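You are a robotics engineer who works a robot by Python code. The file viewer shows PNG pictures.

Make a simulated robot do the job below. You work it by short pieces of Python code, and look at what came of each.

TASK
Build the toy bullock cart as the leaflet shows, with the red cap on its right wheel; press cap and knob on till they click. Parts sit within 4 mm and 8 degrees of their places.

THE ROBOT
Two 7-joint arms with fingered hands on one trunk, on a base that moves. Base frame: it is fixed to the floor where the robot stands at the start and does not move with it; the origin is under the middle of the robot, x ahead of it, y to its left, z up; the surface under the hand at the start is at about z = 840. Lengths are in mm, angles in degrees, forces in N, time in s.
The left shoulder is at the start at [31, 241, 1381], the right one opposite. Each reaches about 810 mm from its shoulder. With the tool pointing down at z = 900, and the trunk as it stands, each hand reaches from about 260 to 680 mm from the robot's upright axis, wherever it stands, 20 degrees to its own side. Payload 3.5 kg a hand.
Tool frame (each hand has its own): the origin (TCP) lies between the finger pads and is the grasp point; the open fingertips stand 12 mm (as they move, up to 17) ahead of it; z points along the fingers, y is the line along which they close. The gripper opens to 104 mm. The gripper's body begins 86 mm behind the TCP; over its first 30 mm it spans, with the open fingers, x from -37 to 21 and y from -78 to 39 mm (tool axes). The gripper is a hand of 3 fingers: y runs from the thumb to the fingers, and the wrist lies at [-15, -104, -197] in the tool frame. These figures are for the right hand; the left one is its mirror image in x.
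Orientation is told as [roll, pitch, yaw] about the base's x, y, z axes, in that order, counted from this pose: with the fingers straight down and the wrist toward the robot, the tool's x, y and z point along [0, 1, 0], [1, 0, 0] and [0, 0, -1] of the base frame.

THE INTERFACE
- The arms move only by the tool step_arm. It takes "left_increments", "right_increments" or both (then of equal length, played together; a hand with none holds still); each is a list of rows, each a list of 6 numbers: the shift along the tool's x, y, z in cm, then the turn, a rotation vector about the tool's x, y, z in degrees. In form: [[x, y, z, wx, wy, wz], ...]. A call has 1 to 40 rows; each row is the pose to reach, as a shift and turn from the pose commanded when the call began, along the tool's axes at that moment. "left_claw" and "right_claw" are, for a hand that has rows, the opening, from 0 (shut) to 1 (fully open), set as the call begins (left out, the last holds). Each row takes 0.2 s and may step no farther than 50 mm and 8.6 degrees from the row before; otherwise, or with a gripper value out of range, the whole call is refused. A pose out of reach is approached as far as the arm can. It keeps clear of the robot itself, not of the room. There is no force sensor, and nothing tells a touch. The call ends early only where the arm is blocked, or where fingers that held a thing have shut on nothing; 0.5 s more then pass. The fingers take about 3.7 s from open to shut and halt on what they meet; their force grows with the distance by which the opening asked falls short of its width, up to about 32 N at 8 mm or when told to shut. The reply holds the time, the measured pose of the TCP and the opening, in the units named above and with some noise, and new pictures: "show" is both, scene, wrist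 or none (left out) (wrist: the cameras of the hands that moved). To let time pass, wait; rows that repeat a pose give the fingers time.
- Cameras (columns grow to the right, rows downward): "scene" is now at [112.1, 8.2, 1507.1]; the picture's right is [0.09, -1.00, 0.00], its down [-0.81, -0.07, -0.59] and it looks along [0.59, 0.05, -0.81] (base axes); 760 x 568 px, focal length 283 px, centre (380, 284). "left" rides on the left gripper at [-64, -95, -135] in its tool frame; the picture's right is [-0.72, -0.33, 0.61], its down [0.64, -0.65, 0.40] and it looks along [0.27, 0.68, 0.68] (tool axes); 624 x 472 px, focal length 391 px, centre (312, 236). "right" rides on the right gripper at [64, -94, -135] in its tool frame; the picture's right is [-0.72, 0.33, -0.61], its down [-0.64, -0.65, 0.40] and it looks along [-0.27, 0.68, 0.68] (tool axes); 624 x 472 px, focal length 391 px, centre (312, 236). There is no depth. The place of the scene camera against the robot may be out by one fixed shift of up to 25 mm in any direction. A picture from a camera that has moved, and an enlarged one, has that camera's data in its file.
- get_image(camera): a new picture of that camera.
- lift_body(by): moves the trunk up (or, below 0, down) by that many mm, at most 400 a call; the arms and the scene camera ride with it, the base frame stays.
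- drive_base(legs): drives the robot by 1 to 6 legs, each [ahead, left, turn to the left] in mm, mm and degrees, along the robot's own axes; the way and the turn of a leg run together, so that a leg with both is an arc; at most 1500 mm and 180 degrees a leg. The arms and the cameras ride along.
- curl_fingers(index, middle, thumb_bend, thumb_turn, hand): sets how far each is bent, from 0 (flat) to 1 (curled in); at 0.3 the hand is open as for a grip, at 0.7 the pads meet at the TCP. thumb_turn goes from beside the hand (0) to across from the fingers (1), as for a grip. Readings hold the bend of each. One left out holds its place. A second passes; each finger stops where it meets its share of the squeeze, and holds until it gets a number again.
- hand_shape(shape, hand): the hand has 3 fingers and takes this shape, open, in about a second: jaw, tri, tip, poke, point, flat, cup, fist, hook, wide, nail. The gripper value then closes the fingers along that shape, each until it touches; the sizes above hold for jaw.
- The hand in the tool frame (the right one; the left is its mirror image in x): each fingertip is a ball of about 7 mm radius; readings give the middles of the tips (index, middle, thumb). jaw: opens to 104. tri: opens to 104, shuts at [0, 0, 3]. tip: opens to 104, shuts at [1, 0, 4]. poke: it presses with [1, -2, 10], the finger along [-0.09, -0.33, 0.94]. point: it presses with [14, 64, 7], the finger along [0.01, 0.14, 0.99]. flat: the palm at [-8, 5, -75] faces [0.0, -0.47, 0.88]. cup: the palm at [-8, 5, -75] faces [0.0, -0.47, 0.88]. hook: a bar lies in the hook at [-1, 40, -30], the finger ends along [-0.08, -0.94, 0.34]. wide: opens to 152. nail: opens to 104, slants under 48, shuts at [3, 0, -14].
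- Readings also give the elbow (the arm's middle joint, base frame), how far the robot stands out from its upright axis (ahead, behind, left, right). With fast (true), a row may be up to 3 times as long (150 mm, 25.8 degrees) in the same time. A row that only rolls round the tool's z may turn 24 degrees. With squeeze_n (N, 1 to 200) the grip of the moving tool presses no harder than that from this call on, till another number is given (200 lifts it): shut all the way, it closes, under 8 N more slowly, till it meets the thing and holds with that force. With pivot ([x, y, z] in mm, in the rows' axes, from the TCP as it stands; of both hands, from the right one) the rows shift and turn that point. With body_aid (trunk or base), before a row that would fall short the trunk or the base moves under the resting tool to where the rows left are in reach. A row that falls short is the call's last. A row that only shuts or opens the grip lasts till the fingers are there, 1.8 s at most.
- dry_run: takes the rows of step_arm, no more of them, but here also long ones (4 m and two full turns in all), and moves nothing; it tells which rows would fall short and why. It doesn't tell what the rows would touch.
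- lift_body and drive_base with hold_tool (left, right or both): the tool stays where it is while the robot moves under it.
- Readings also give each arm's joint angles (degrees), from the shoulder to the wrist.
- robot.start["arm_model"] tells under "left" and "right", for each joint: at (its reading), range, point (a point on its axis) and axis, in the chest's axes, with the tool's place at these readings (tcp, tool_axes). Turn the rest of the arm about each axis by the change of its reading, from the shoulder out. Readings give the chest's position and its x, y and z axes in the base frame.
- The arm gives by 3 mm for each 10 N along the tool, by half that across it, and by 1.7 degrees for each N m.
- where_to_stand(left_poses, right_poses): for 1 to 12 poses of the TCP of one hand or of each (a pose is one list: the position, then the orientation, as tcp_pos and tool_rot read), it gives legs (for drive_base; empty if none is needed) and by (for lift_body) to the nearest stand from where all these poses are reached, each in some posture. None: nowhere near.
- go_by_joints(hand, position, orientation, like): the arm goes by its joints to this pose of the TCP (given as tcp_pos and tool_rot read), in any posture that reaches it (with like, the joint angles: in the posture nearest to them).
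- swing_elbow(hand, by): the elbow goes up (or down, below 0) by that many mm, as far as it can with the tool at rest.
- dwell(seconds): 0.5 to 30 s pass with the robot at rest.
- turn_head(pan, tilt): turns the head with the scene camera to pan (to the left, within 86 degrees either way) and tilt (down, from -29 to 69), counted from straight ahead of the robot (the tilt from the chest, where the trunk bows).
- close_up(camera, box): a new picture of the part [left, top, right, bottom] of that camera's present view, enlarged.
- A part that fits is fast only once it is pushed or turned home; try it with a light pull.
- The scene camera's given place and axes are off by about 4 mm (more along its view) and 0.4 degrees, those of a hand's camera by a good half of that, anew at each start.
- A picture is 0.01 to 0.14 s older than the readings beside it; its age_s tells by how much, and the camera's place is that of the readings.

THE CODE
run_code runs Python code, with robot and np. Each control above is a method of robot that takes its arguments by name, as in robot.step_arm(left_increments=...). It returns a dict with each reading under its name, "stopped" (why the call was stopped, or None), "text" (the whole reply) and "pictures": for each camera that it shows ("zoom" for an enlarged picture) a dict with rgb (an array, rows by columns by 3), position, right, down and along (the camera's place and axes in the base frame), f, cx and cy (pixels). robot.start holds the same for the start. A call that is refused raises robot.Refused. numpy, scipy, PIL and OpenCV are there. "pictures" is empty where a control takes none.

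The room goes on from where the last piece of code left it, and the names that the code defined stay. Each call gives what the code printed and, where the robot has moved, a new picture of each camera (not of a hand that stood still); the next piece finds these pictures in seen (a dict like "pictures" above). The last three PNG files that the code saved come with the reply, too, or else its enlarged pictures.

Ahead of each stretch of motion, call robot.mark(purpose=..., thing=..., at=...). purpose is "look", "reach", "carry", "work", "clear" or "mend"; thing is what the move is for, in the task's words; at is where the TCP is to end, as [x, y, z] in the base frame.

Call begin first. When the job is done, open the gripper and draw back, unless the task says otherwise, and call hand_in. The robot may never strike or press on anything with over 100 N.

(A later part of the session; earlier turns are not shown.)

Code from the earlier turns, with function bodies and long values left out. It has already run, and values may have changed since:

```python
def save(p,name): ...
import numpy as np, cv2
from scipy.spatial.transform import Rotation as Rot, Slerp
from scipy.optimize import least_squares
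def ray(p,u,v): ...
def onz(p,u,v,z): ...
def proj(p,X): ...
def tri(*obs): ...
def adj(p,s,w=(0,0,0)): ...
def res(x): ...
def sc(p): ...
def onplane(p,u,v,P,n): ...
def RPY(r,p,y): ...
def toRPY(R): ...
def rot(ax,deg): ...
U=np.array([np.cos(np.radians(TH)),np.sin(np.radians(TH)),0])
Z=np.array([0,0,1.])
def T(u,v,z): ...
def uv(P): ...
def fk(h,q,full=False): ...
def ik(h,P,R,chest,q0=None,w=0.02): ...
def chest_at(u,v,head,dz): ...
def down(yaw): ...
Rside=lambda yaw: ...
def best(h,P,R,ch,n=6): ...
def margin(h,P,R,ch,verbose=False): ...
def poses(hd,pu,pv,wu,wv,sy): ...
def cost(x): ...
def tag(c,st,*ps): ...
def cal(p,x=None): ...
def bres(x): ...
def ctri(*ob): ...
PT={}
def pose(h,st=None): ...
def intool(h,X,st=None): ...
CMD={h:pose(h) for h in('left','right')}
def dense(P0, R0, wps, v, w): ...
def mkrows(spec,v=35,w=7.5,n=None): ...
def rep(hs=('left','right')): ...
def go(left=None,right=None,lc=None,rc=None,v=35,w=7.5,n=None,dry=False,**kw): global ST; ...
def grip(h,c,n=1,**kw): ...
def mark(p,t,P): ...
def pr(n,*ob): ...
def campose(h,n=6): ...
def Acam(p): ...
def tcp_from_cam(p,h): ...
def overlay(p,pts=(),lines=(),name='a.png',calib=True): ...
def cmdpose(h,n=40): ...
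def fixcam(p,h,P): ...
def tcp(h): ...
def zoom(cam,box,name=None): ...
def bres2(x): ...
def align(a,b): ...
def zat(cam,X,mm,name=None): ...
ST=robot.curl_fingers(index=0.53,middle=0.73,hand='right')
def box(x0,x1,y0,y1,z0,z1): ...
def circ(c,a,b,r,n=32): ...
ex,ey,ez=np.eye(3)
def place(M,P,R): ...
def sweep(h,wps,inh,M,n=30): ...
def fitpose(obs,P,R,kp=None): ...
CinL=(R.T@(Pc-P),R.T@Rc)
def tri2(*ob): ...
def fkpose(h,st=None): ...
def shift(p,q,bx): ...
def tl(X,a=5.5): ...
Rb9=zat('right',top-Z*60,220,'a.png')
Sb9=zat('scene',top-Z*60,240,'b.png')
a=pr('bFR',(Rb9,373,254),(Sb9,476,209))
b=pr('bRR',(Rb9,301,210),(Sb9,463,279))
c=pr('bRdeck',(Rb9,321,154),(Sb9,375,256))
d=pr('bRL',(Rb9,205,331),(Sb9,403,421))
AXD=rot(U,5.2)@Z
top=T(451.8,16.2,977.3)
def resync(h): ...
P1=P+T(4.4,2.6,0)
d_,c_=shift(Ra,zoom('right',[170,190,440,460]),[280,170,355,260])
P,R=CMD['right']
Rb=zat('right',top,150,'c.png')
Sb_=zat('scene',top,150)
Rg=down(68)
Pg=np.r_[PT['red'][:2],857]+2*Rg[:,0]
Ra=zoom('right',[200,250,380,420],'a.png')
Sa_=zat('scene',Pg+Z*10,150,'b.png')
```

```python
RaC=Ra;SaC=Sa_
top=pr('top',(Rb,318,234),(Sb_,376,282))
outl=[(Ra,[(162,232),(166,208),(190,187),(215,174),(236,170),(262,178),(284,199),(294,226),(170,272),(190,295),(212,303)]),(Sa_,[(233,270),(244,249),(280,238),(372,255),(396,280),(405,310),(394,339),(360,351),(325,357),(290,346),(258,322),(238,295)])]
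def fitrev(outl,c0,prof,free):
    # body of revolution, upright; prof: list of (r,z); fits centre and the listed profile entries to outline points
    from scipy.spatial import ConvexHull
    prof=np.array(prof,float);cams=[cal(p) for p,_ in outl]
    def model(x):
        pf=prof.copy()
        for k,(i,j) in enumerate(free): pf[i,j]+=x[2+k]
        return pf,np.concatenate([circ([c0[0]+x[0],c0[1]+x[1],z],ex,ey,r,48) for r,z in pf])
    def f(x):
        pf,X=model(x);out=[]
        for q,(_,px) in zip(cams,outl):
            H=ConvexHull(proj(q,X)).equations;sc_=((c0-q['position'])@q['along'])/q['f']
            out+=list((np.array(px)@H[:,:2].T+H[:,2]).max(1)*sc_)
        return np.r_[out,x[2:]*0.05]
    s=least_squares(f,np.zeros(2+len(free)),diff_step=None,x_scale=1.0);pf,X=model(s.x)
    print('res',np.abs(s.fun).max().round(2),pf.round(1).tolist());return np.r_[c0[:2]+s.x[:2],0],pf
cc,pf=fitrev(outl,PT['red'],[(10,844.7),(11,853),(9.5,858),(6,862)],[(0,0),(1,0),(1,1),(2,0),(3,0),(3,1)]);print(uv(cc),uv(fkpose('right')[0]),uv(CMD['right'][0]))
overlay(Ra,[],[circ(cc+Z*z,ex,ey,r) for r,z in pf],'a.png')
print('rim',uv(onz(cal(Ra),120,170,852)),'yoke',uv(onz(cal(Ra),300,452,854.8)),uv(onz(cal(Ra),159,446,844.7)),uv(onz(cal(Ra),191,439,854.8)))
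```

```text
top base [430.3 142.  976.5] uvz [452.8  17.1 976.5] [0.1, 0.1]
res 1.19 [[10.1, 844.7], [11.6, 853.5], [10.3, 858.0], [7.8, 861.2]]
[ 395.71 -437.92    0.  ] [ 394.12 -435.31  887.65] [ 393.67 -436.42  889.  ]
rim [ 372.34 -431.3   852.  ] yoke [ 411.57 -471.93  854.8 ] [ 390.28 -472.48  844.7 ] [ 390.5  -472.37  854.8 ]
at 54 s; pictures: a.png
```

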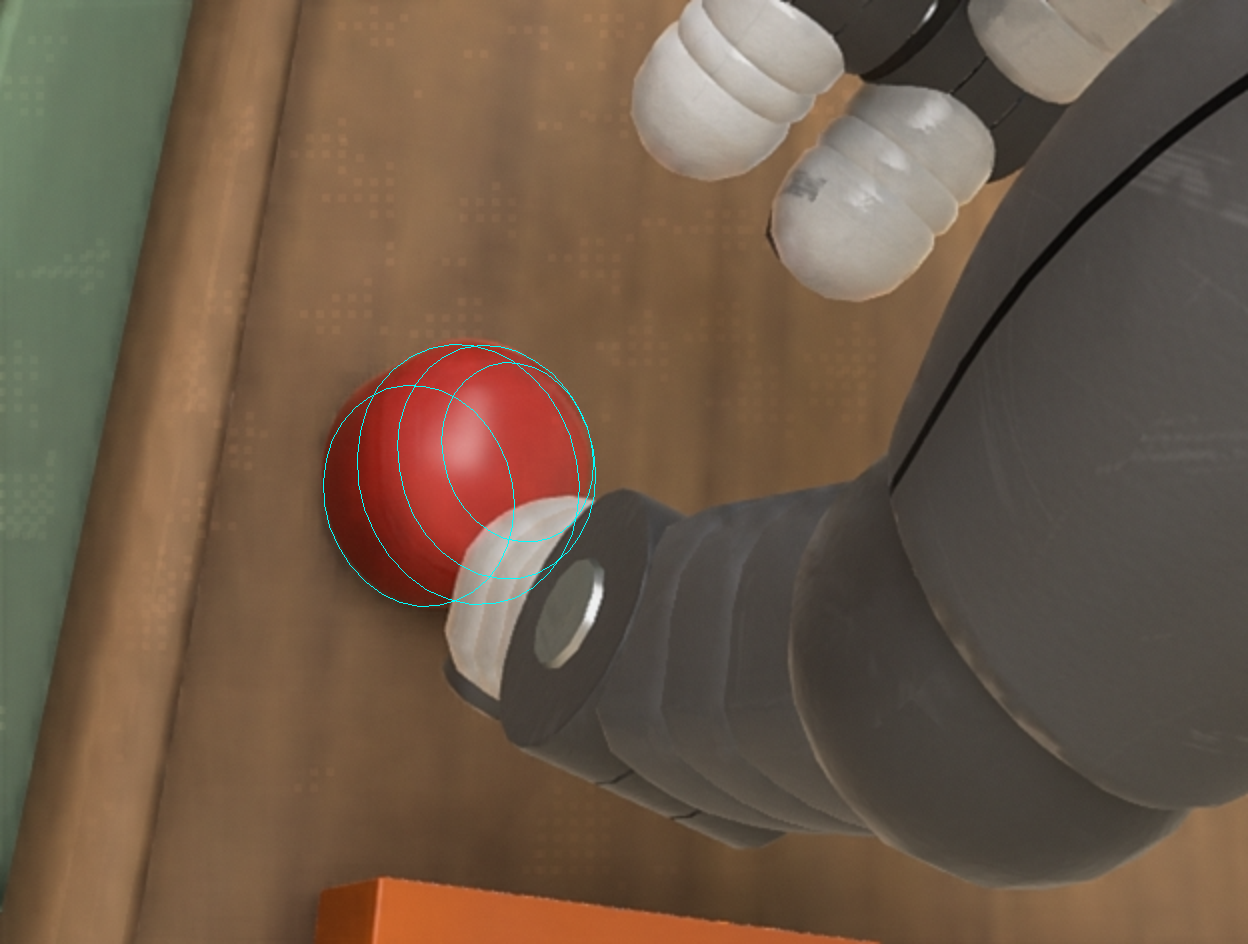

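```python
resync('right')
Pg=np.r_[cc[:2],857.0]+2.1*Rg[:,0]-1.0*Rg[:,1]
go(right=[(Pg+Z*15,Rg,14),(Pg,Rg,9)],rc=0.27)
print(uv(fkpose('right')[0]),uv(Pg))
Ra0=zoom('right',[230,240,390,400])
grip('right',0,squeeze_n=16)
Ra=zoom('right',[230,240,390,400],'a.png');Sa_=zat('scene',Pg+Z*10,150,'b.png');save(Ra0,'c.png')
```

```text
t 55.3 stopped None
right uvz [ 394.3 -438.7  858.5] rpy_t [-0.   0.1 68. ] err [ 0.9 -0.6  1.5] [-0.1  0.   0. ] gap 27.6 
   tips [[5.9, 20.4, 4.0], [-10.8, 20.8, 3.9], [-0.1, -21.4, 2.9]] q [-18.2, 49.4, 32.5, 95.0, 89.6, -85.5, -76.7] elbow [  95. -475. 1052.]
["right joints allow a turn about the tool's z of: [330.0, -130.0]"]
[ 393.31 -437.82  857.97] [ 393.39 -438.06  857.  ]
t 56.7 stopped None
right uvz [ 394.3 -438.8  858.2] rpy_t [-0.   0.1 68. ] err [ 0.9 -0.7  1.2] [-0.1  0.   0. ] gap 15.8 
   tips [[7.7, 12.8, 3.8], [-10.7, 15.6, 4.0], [1.5, -14.1, 2.1]] q [-18.2, 49.4, 32.5, 94.9, 89.6, -85.5, -76.7] elbow [  95. -473. 1050.]
["right joints allow a turn about the tool's z of: [330.0, -130.0]"]
at 57 s; pictures: scene, right, a.png, b.png, c.png
```

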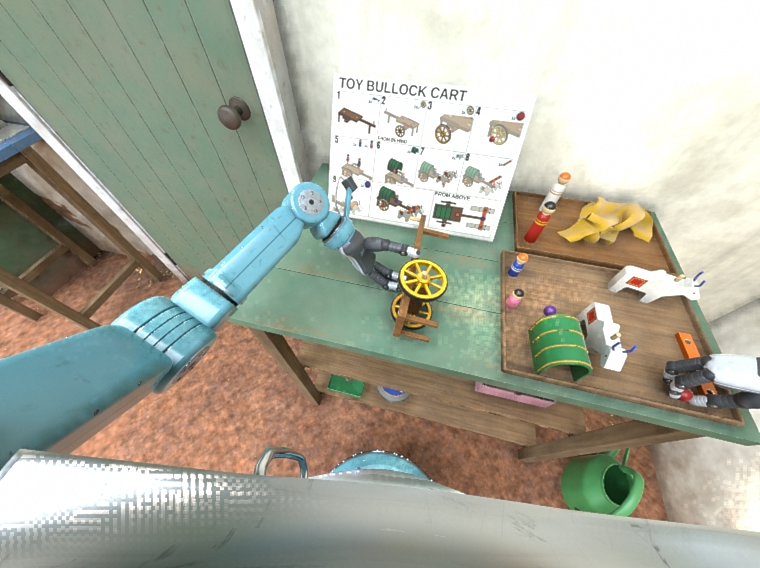

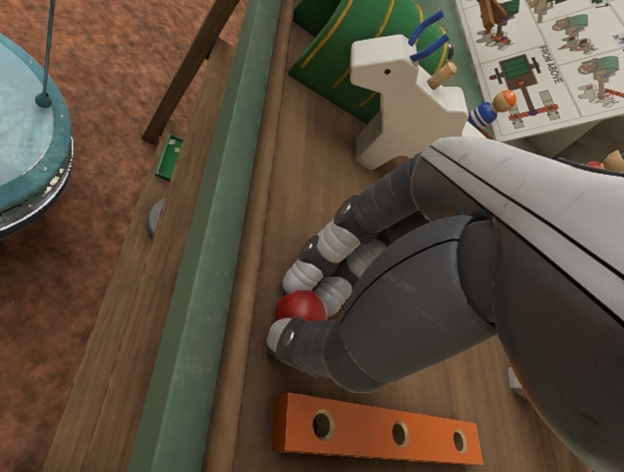

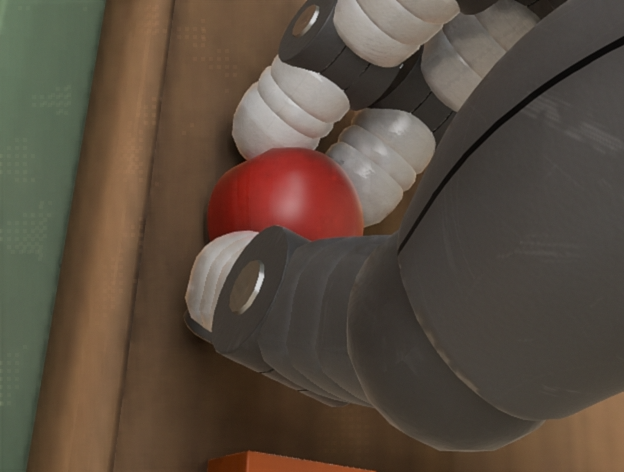

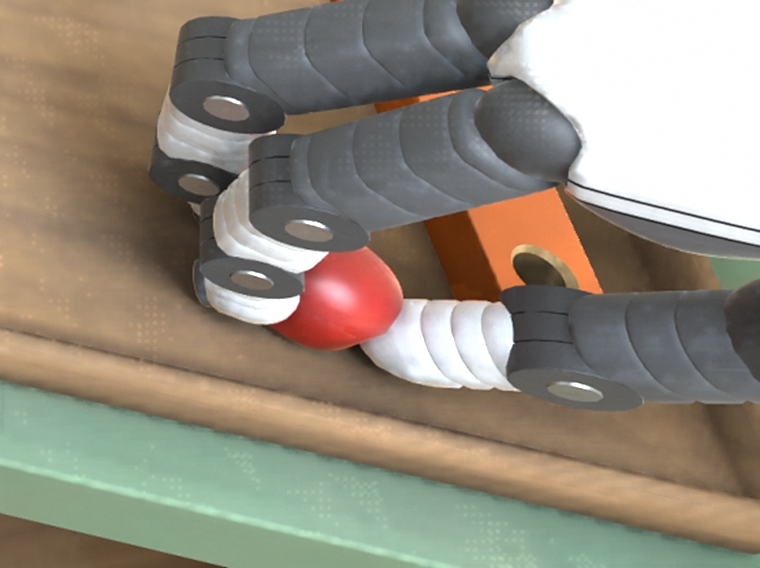

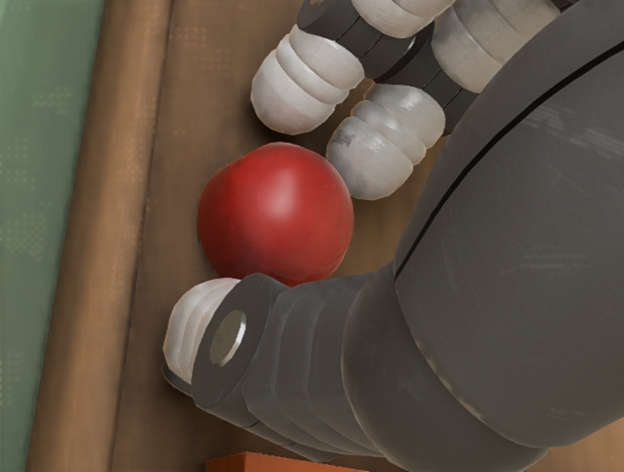

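```python
RaC1=Ra;RaC0=Ra0
P,R=CMD['right'];capT=R.T@(np.r_[cc[:2],844.7]-fkpose('right')[0])+np.array([-1.2,0,0]);print(capT)
top=T(452,16.8,977.2)
Rp=rot(U,5.2)@down(82);Ph=top+AXD*7-Rp@capT
mark('carry','red cap',Ph-AXD*18)
go(right=[(P+Z*25,R,12),(P+T(0,5,115),R),(T(410,-330,1000),down(70)),(Ph+T(0,-60,25),rot(U,4)@down(80)),(Ph+Z*12,Rp,25),(Ph,Rp,10)])
Ra=zoom('right',[230,240,390,400],'a.png');Sa_=zat('scene',top+Z*10,90,'b.png')
```

```text
[-3.45  1.2  12.98]
t 61.4 stopped None
right uvz [448.3  15.4 997.2] rpy_t [ 0.8 -5.  82. ] err [-0.2  1.1  0.2] [-0.1  0.1  0. ] gap 13.7 
   tips [[6.1, 13.5, 3.0], [-11.1, 14.1, 3.5], [0.5, -13.7, 3.2]] q [51.4, 28.8, -43.5, 115.7, 68.5, -80.4, -10.2] elbow [ 342. -330. 1055.]
["right joints allow a turn about the tool's z of: [80.0, -180.0]"]
at 61 s; pictures: scene, right, a.png, b.png
```

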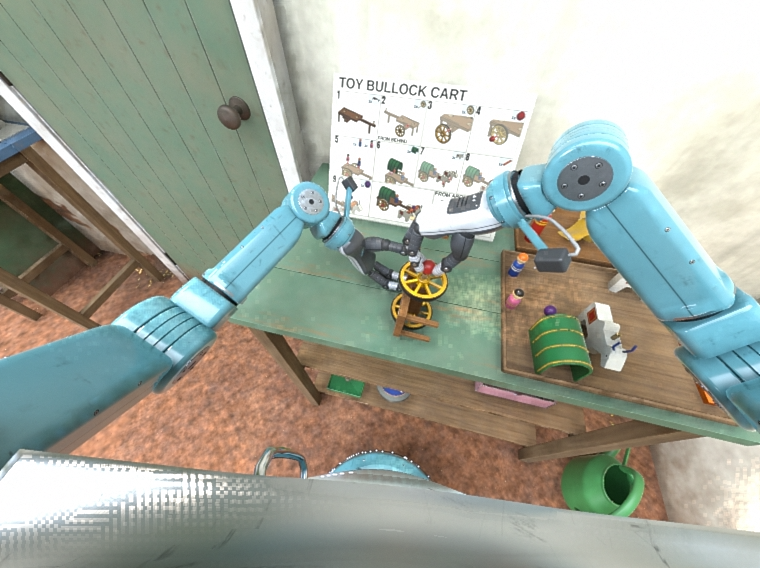

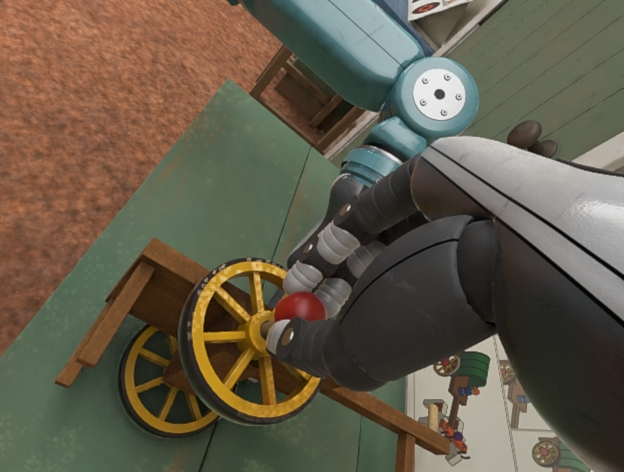

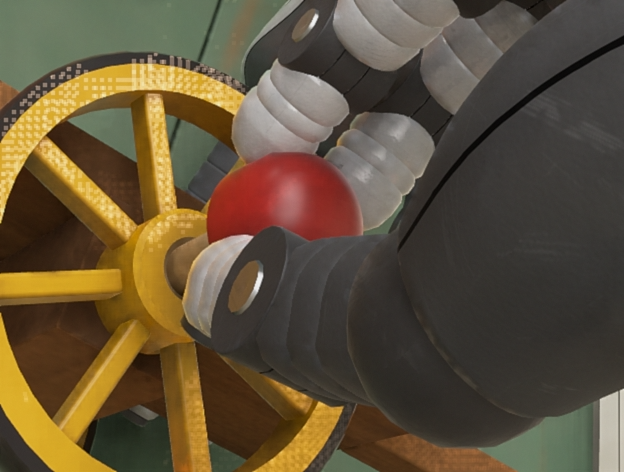

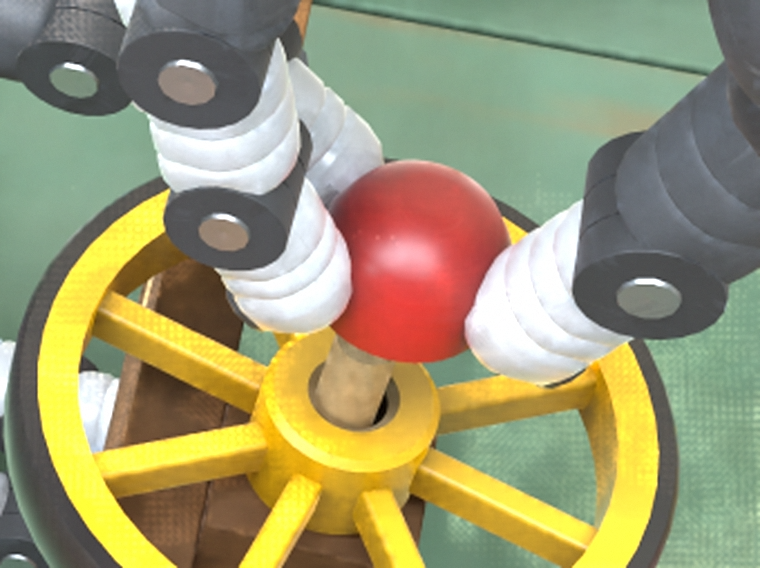

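```python
from scipy.spatial import ConvexHull
outl.append((RaC0,[(198,215),(204,187),(225,168),(250,151),(278,142),(310,150),(335,170),(350,197),(354,222),(348,250),(334,271),(205,252),(215,270)]))
cc,pf=fitrev(outl,PT['red'],[(10,844.7),(11,853),(9.5,858),(6,862)],[(0,0),(1,0),(1,1),(2,0),(3,0),(3,1)]);CAPPF=pf-[0,844.7]
def revpts(c,axis,pf):
    R=align(Z,axis);return [circ(c+axis*z,R[:,0],R[:,1],r,48) for r,z in pf]
def fitrev2(outl,c0,axis,pf,wt=0.3):
    cams=[cal(p) for p,_ in outl]
    def m(x): return c0+x[:3],Rot.from_rotvec(np.radians([x[3],x[4],0])).as_matrix()@axis
    def f(x):
        X=np.concatenate(revpts(*m(x),pf));out=[]
        for q,(_,px) in zip(cams,outl):
            H=ConvexHull(proj(q,X)).equations;sc_=((c0-q['position'])@q['along'])/q['f']
            out+=list((np.array(px)@H[:,:2].T+H[:,2]).max(1)*sc_)
        return np.r_[out,x[3:]*wt]
    s=least_squares(f,np.zeros(5));print('res',np.abs(s.fun).max().round(2));return m(s.x)
o2=[(Ra,[(207,228),(211,197),(226,176),(250,162),(272,154),(296,152),(322,159),(342,175),(356,198),(362,225)]),(Sa_,[(331,208),(350,186),(378,166),(415,159),(450,168),(480,188),(500,213),(510,240),(335,331),(360,349),(390,360),(425,362),(462,352)])]
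for wt in(0.5,0.03):
    c_,ax_=fitrev2(o2,top+AXD*7,AXD,CAPPF,wt);print(uv(c_),uv(ax_)*57.3,'want',uv(top+AXD*7))
c_,ax_=fitrev2(o2,top+AXD*7,AXD,CAPPF,0.1)
for p,n in((Ra,'a.png'),(Sa_,'b.png')): overlay(p,[top,c_],revpts(c_,ax_,CAPPF[:2])+revpts(top,AXD,[(4,-1),(4,-12),(11,-13)]),n)
```

```text
res 0.54 [[8.7, 844.7], [11.4, 847.6], [10.4, 858.0], [7.1, 862.4]]
res 0.64
[451.14  14.64 985.51] [ 0.13 -5.43 57.04] want [452.    16.17 984.17]
res 0.5
[451.35  15.5  985.6 ] [ -0.73 -10.92  56.25] want [452.    16.17 984.17]
res 0.57
at 61 s; pictures: a.png, b.png
```

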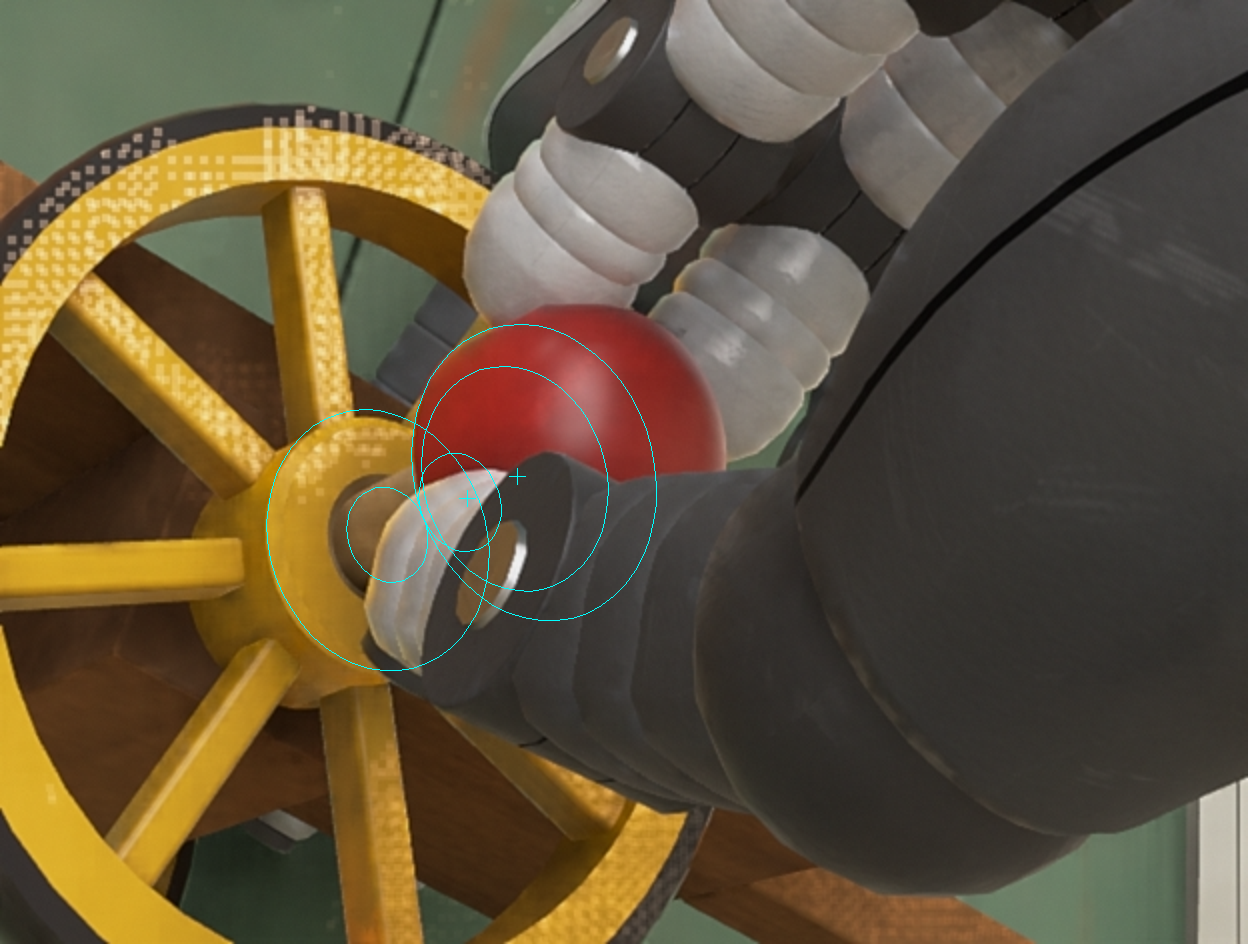

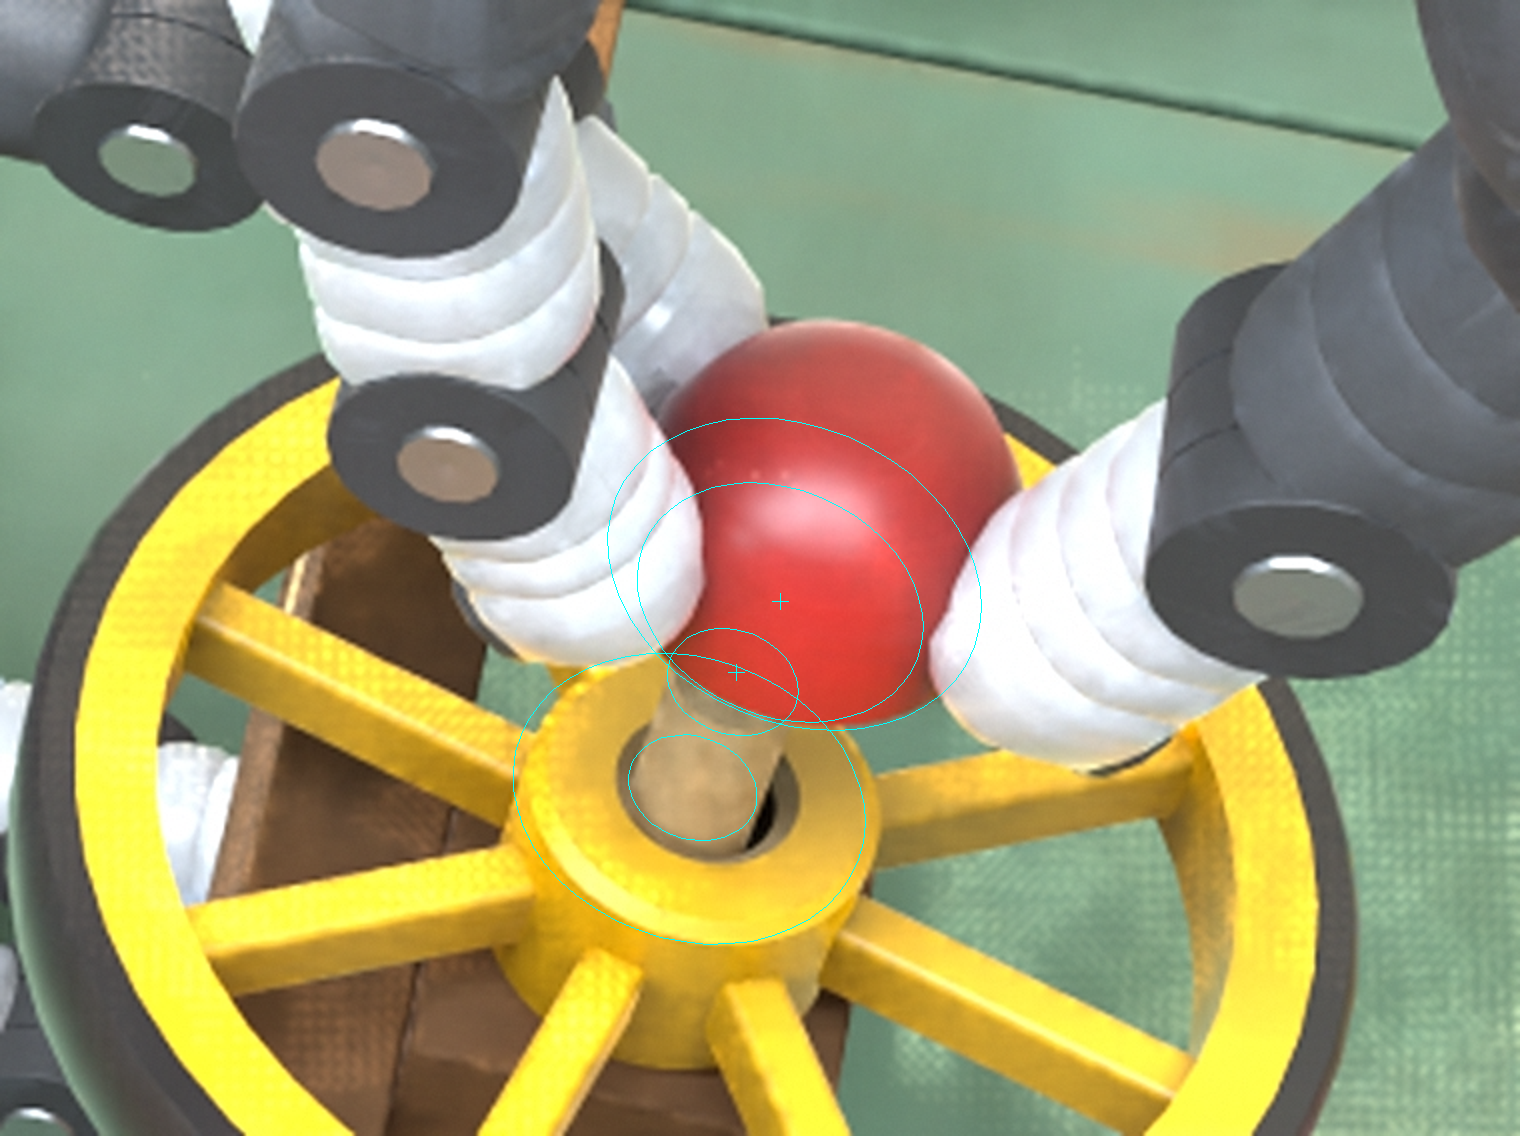

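```python
P,R=CMD['right'];P1=P+T(0.4,1.2,0);RaH=Ra
mark('work','red cap',P1-AXD*20)
go(right=[(P1-AXD*5,R,5),(P1-AXD*14.5,R,3.5)])
print(uv(fkpose('right')[0]),uv(CMD['right'][0]))
Ra=zoom('right',[230,240,390,400],'a.png');Sa_=zat('scene',top+Z*10,90,'b.png')
```

```text
t 62.7 stopped None
right uvz [448.2  17.8 983.3] rpy_t [ 0.9 -5.  82.1] err [-0.6  1.   0.7] [-0.1  0.2  0.1] gap 13.7 
   tips [[6.1, 13.5, 3.0], [-11.1, 14.1, 3.5], [0.5, -13.7, 3.2]] q [49.9, 28.7, -44.3, 115.1, 67.2, -78.8, -11.4] elbow [ 338. -333. 1045.]
["right joints allow a turn about the tool's z of: [80.0, -180.0]"]
[448.27  17.29 983.62] [448.81  16.79 982.59]
at 63 s; pictures: scene, right, a.png, b.png
```

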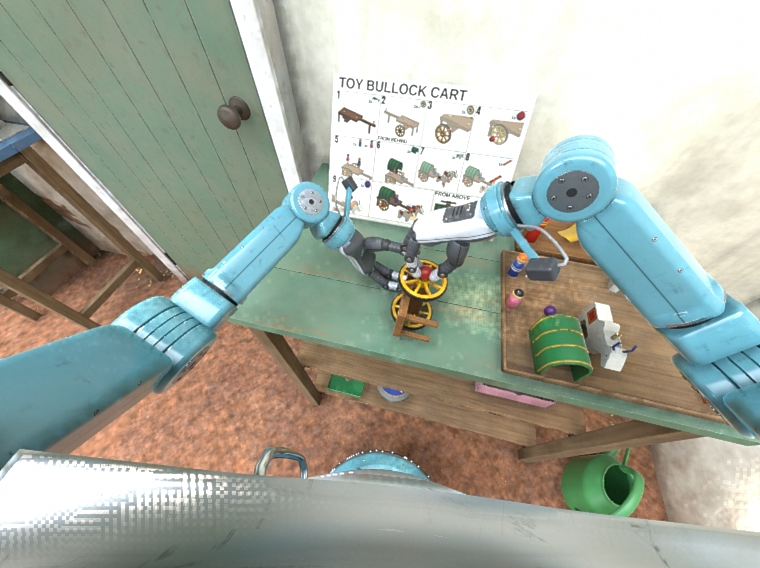

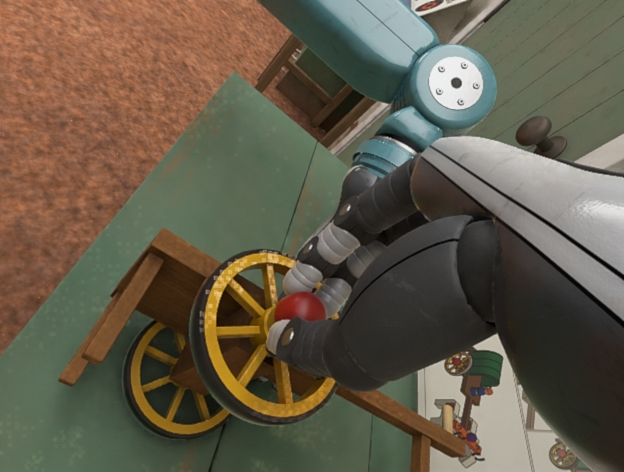

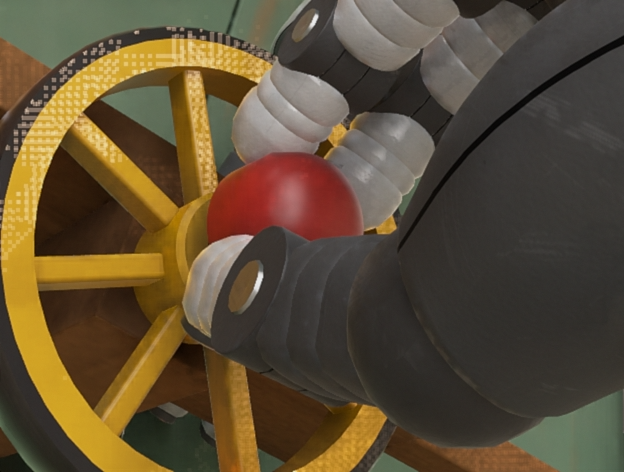

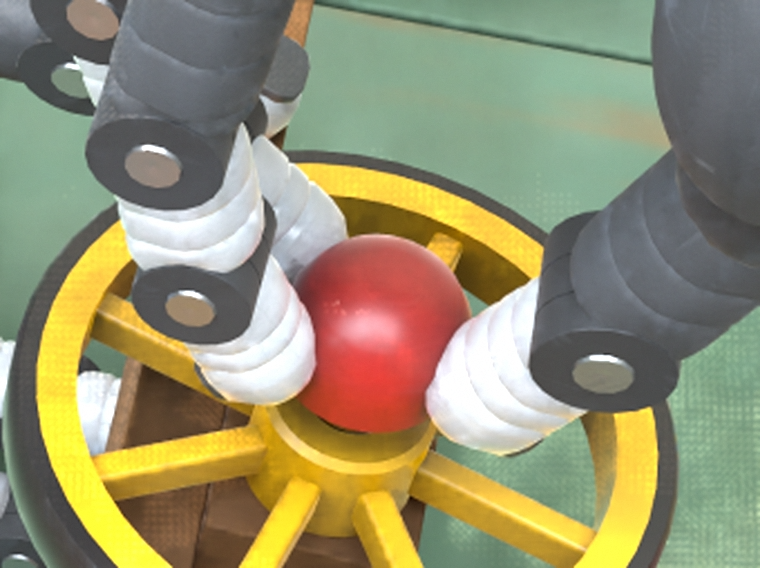

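```python
def redtop(p):
    im=p['rgb'].astype(int);m=((im[...,0]>1.5*im[...,1])&(im[...,0]>1.5*im[...,2])&(np.abs(im[...,1]-im[...,2])<14)&(im[...,0]>80)).astype(np.uint8)
    n,l,st,_=cv2.connectedComponentsWithStats(m);i=1+st[1:,4].argmax();return st[i,:4].tolist()
def give(h,ax): return round(float((0.5*(fkpose(h)[0]+pose(h)[0])-CMD[h][0])@ax),1)
print(redtop(Ra),redtop(Sa_))
go(right=[(P1-AXD*24,R,2.5)],squeeze_n=28)
Ra=zoom('right',[230,240,390,400],'a.png');Sa_=zat('scene',top+Z*10,90,'b.png');print(redtop(Ra),redtop(Sa_),'give',give('right',AXD));rep(['left'])
```

```text
[227, 152, 134, 89] [298, 240, 169, 168]
t 64.2 stopped None
right uvz [449.2  17.5 976.2] rpy_t [ 0.9 -5.  82.1] err [ 0.4 -0.1  3.1] [-0.1  0.2  0.1] gap 10.1 
   tips [[3.9, 7.6, 1.7], [-10.1, 4.9, 0.6], [3.2, 2.4, -3.4]] q [49.0, 28.8, -44.8, 114.6, 66.5, -77.9, -12.1] elbow [ 336. -331. 1043.]
["right joints allow a turn about the tool's z of: [80.0, -170.0]"]
[278, 300, 123, 93] [404, 195, 125, 77] give 2.3
left uvz [513.9  45.7 905.4] rpy_t [ 4.2 85.2 92.4] err [-0.  -1.  -0.5] [0.2 0.2 0.2] gap 69.8 
   tips [[-5.1, 44.7, 3.7], [12.6, 44.4, 4.0], [-2.7, -44.1, 3.3]] q [43.3, 13.0, -35.8, 74.2, 75.6, -81.8, 110.5] elbow [ 243.  323. 1006.]
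at 64 s; pictures: scene, right, a.png, b.png
```

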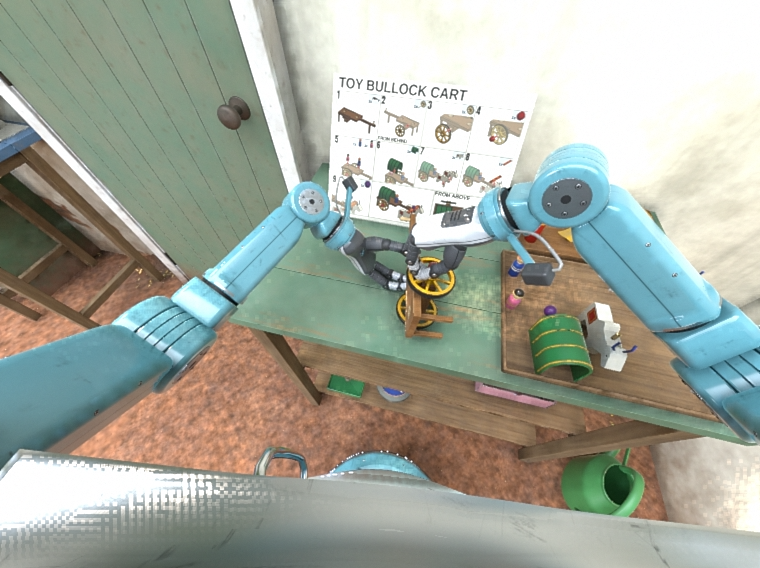

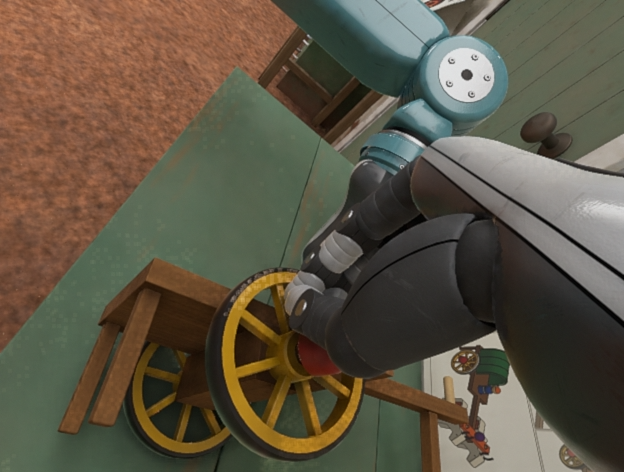

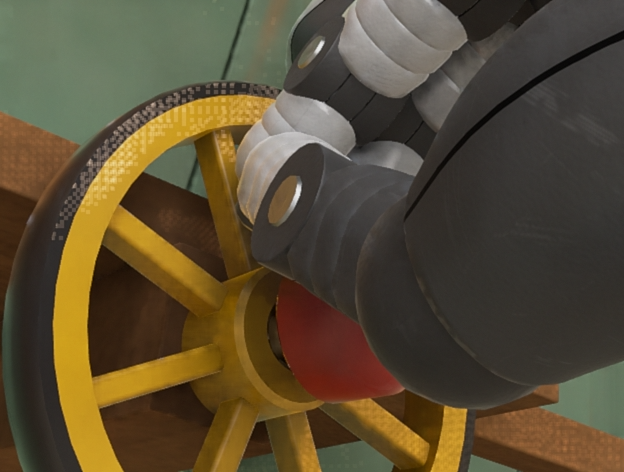

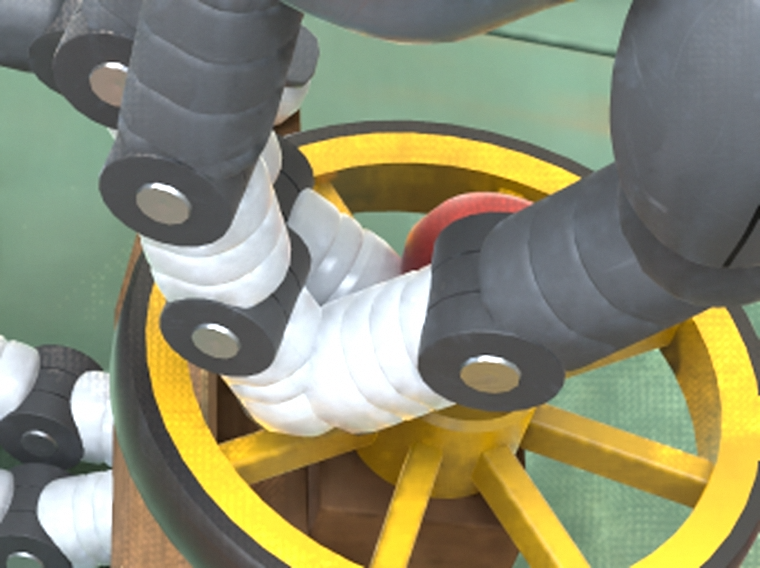

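```python
La=zoom('left',[200,150,470,472],'a.png');Sb_=zat('scene',T(455,25,925),240,'b.png');Rb=zoom('right',[40,230,480,472],'c.png')
```

```text
at 64 s; pictures: a.png, b.png, c.png
```

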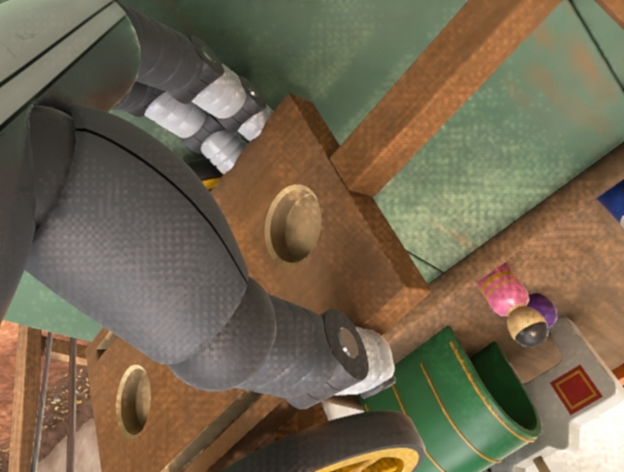

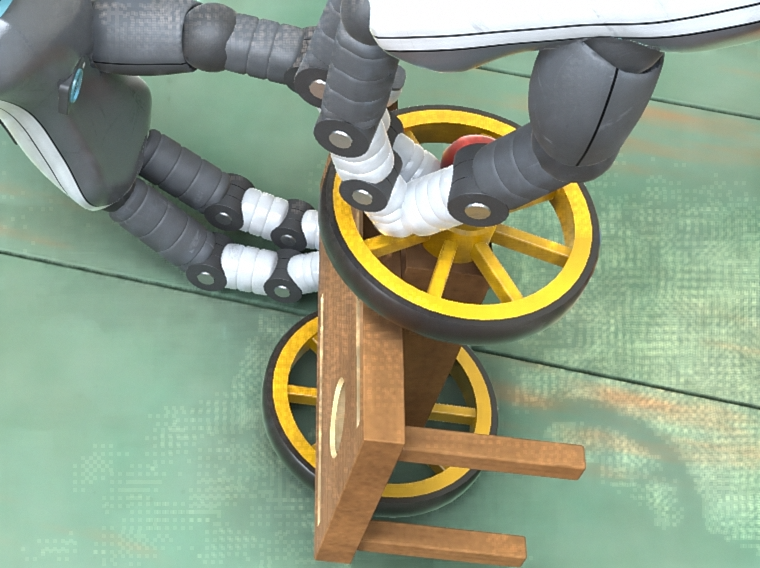

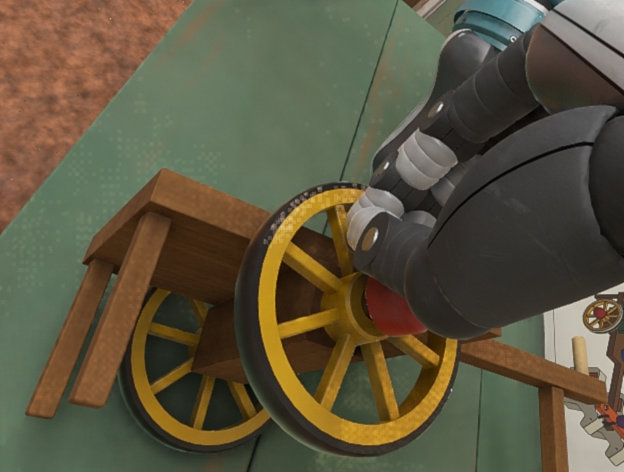

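```python
P,R=tcp('left'),CMD['left'][1]
obs=[('fh',La,293,224),('rh',La,133,400),('dFLt',La,290,93),('dFLb',La,311,101),('dFRt',La,409,290),('dFRb',La,430,291),('dRRt',Sb_,364,441),('dRRb',Sb_,404,444),('dRLt',Sb_,314,559),('dRLb',Sb_,351,562),('dRRt',Rb,164,168),('dRRb',Rb,152,204),('dRLb',Rb,83,262),('bRL',Rb,192,372)]
Pc,Rc=fitpose(obs,P+R@CinL[0],R@CinL[1]);print(uv(Pc),'axis',uv(-Rc@ey)*57.3,'head',uv(Rc@ex),'top',uv(Pc-Rc@ey*74.5))
print('tips in cart',[Rc.T@(P+R@np.array(t)-Pc) for t in ST['left_fingertips']])
P,R=CMD['right']
mark('mend','red cap',P+AXD*32)
go(right=[(P+T(-2,1,4),R,4),(P+T(-4,2,14),R,8),(P+T(0,-6,36),R,14)])
ST=robot.hand_shape(shape='poke',hand='right');rep()
Ra=zoom('right',[170,220,390,440],'a.png');Sa_=zat('scene',top+Z*10,130,'b.png');Sb_=zat('scene',T(455,25,925),240,'c.png')
```

```text
res [0.6 1.9 0.2 0.6 1.1 0.5 0.5 0.6 0.2 0.9 0.9 1.  0.8 1. ]
[459.39  11.75 903.44] axis [ 1.41 -5.48 57.02] head [ 0.98  0.18 -0.01] top [461.22   4.62 977.58]
tips in cart [array([64.79, 44.22, 18.83]), array([47.42, 44.35, 22.23]), array([ 60.64, -44.48,  21.45])]
t 65.5 stopped stopped in row 5 (right hand): the held thing left the tool; the commanded pose is now the measured one
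right uvz [ 447.    14.4 1001.4] rpy_t [ 0.7 -5.  82.1] err [-1.8  2.7 -7.7] [-0.2 -0.   0.1] gap 0.5 
   tips [[5.8, 8.1, 4.0], [-10.2, -0.2, 0.2], [2.1, 3.1, -1.3]] q [51.7, 28.8, -43.4, 116.2, 68.7, -80.7, -9.7] elbow [ 343. -327. 1053.]
["right joints allow a turn about the tool's z of: [150.0, -180.0]", 'stopped in row 5 (right hand): the held thing left the tool; the commanded pose is now the measured one']
Traceback (most recent call last):
  File "code65", line 8, in <module>
    go(right=[(P+T(-2,1,4),R,4),(P+T(-4,2,14),R,8),(P+T(0,-6,36),R,14)])
    ~~^^^^^^^^^^^^^^^^^^^^^^^^^^^^^^^^^^^^^^^^^^^^^^^^^^^^^^^^^^^^^^^^^^
  File "code20", line 44, in go
    raise RuntimeError('stopped')
RuntimeError: stopped
at 66 s; pictures: scene, right
```

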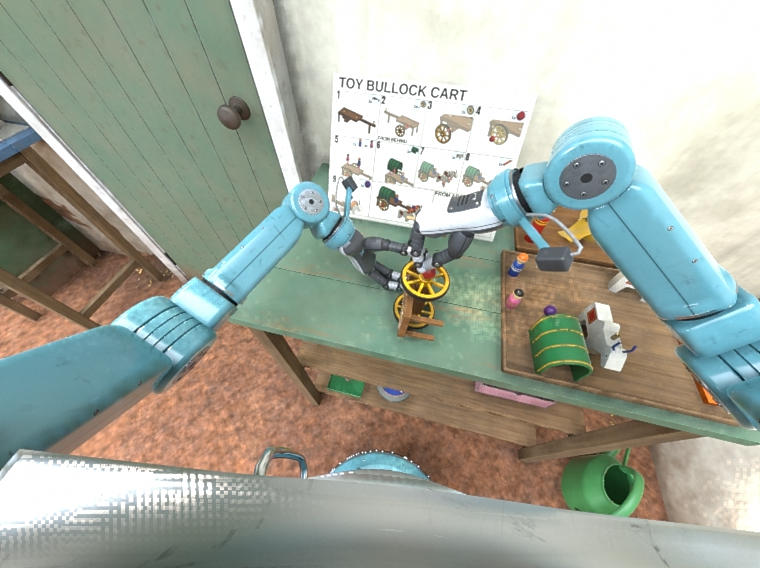

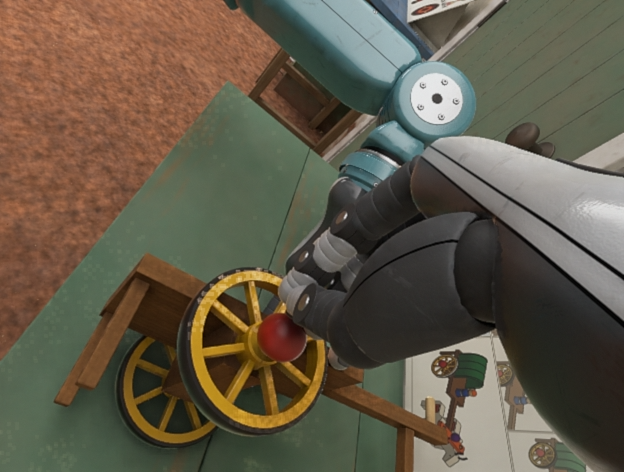

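```python
resync('right');P,R=CMD['right']
go(right=[(T(455,7,1013),R,10)])
ST=robot.hand_shape(shape='poke',hand='right');rep()
Ra=zoom('right',[170,220,390,440],'a.png');Sa_=zat('scene',top+Z*10,130,'b.png');Sb_=zat('scene',T(455,25,925),240,'c.png')
```

```text
t 66.7 stopped None
right uvz [ 455.4    7.9 1013.1] rpy_t [ 0.8 -5.  82.1] err [0.4 0.9 0.1] [0.  0.1 0. ] gap 0.2 
   tips [[5.8, 4.9, 4.7], [-11.0, 2.8, 3.4], [0.1, -8.1, 2.3]] q [53.4, 29.4, -42.1, 115.2, 71.0, -81.9, -10.4] elbow [ 348. -332. 1059.]
["right joints allow a turn about the tool's z of: [150.0, -170.0]"]
left uvz [514.1  46.2 905.6] rpy_t [ 4.1 85.4 92.1] err [ 0.2 -0.4 -0.3] [-0.   0.2  0. ] gap 69.8 
   tips [[-6.3, 43.8, 4.1], [11.1, 44.7, 3.9], [0.1, -44.2, 3.0]] q [43.2, 13.1, -35.7, 74.1, 75.8, -81.8, 110.2] elbow [ 240.  325. 1008.]
right uvz [ 455.4    7.9 1012.9] rpy_t [ 0.9 -5.  82.1] err [ 0.4  0.9 -0.1] [0.  0.2 0. ] gap 0.2 
   tips [[1.1, 6.5, 5.0], [-9.0, -2.4, -43.0], [11.0, 1.7, -39.1]] q [53.4, 29.4, -42.1, 115.2, 71.0, -81.9, -10.4] elbow [ 348. -332. 1059.]
at 68 s; pictures: scene, right, a.png, b.png, c.png
```

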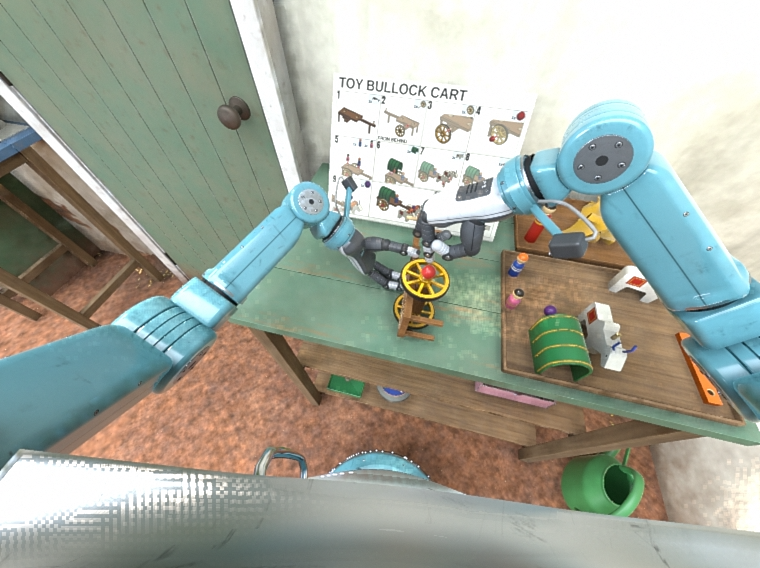

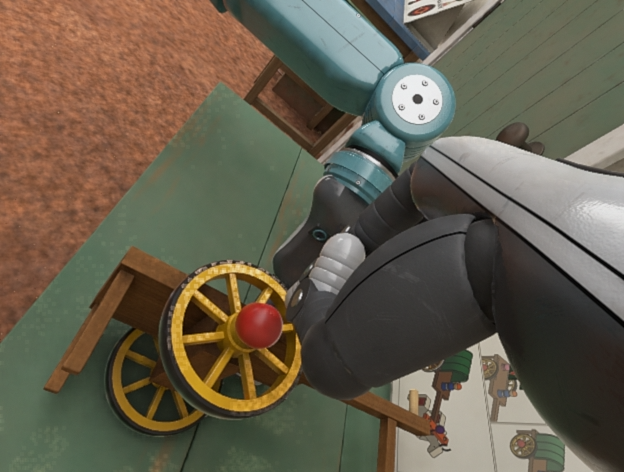

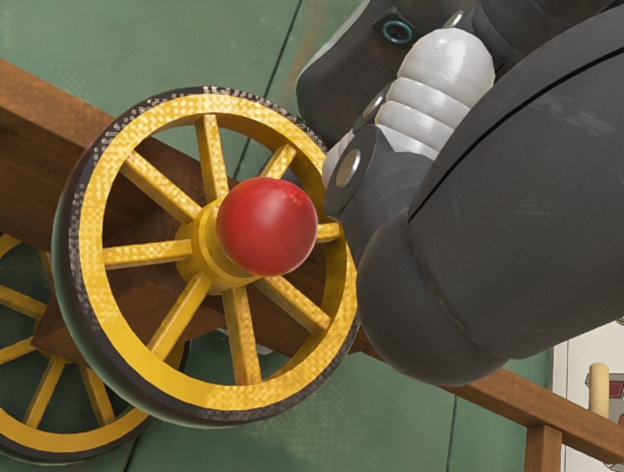

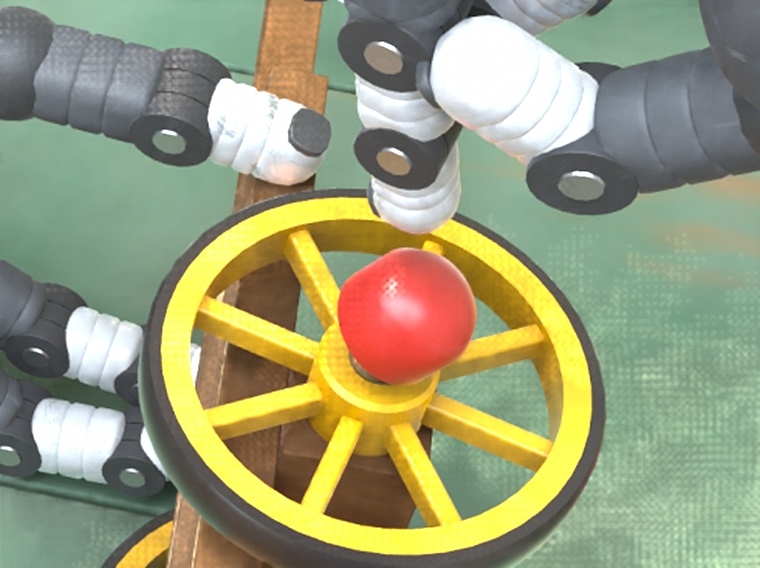

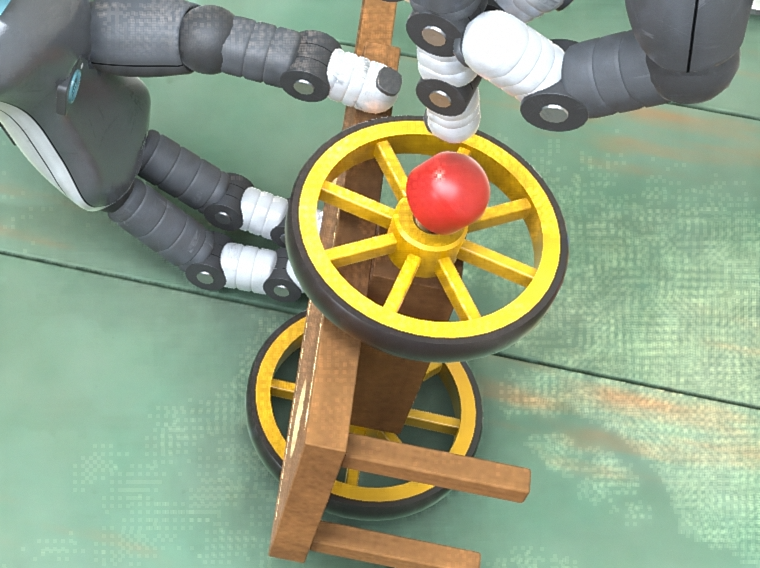

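```python
cg=pr('cap',(Ra,267,227),(Sa_,407,316))
Rz_=zat('right',cg,55,'a.png');Sz_=zat('scene',cg,70,'b.png')
def redout(p,seed,thr=0.5,n=40,bad=()):
    im=cv2.GaussianBlur(p['rgb'].astype(np.float32),(0,0),1.2)
    sc_=(im[...,0]-im[...,1])/(im[...,0]+im[...,1]+im[...,2]+20)-1.5*np.abs(im[...,1]-im[...,2])/(im.sum(2)+20)
    m=(sc_>0.06).astype(np.uint8);k,l,st,ce=cv2.connectedComponentsWithStats(m);i=1+st[1:,4].argmax()
    c=max(cv2.findContours((l==i).astype(np.uint8),cv2.RETR_EXTERNAL,cv2.CHAIN_APPROX_NONE)[0],key=len)[:,0]
    return c[::max(1,len(c)//n)].astype(float)
o2=[(Rz_,redout(Rz_,0)),(Sz_,redout(Sz_,0))]
for a0 in(5,25):
    c_,ax_=fitrev2(o2,cg-AXD*9,rot(U,a0)@Z,CAPPF,0.01);print(uv(c_),uv(ax_)*57.3)
hub=pr('hubish',(Ra,233,241),(Sa_,381,363))
```

```text
cap base [432.1 136.3 979. ] uvz [452.9  11.1 979. ] [0.1, 0.1]
res 1.41
[454.99  15.52 973.36] [-15.26 -31.06  45.67]
res 1.41
[454.98  15.53 973.35] [-15.21 -31.08  45.67]
hubish base [431.7 138.5 963.4] uvz [453.2  13.4 963.4] [0.5, 0.5]
at 68 s; pictures: a.png, b.png
```

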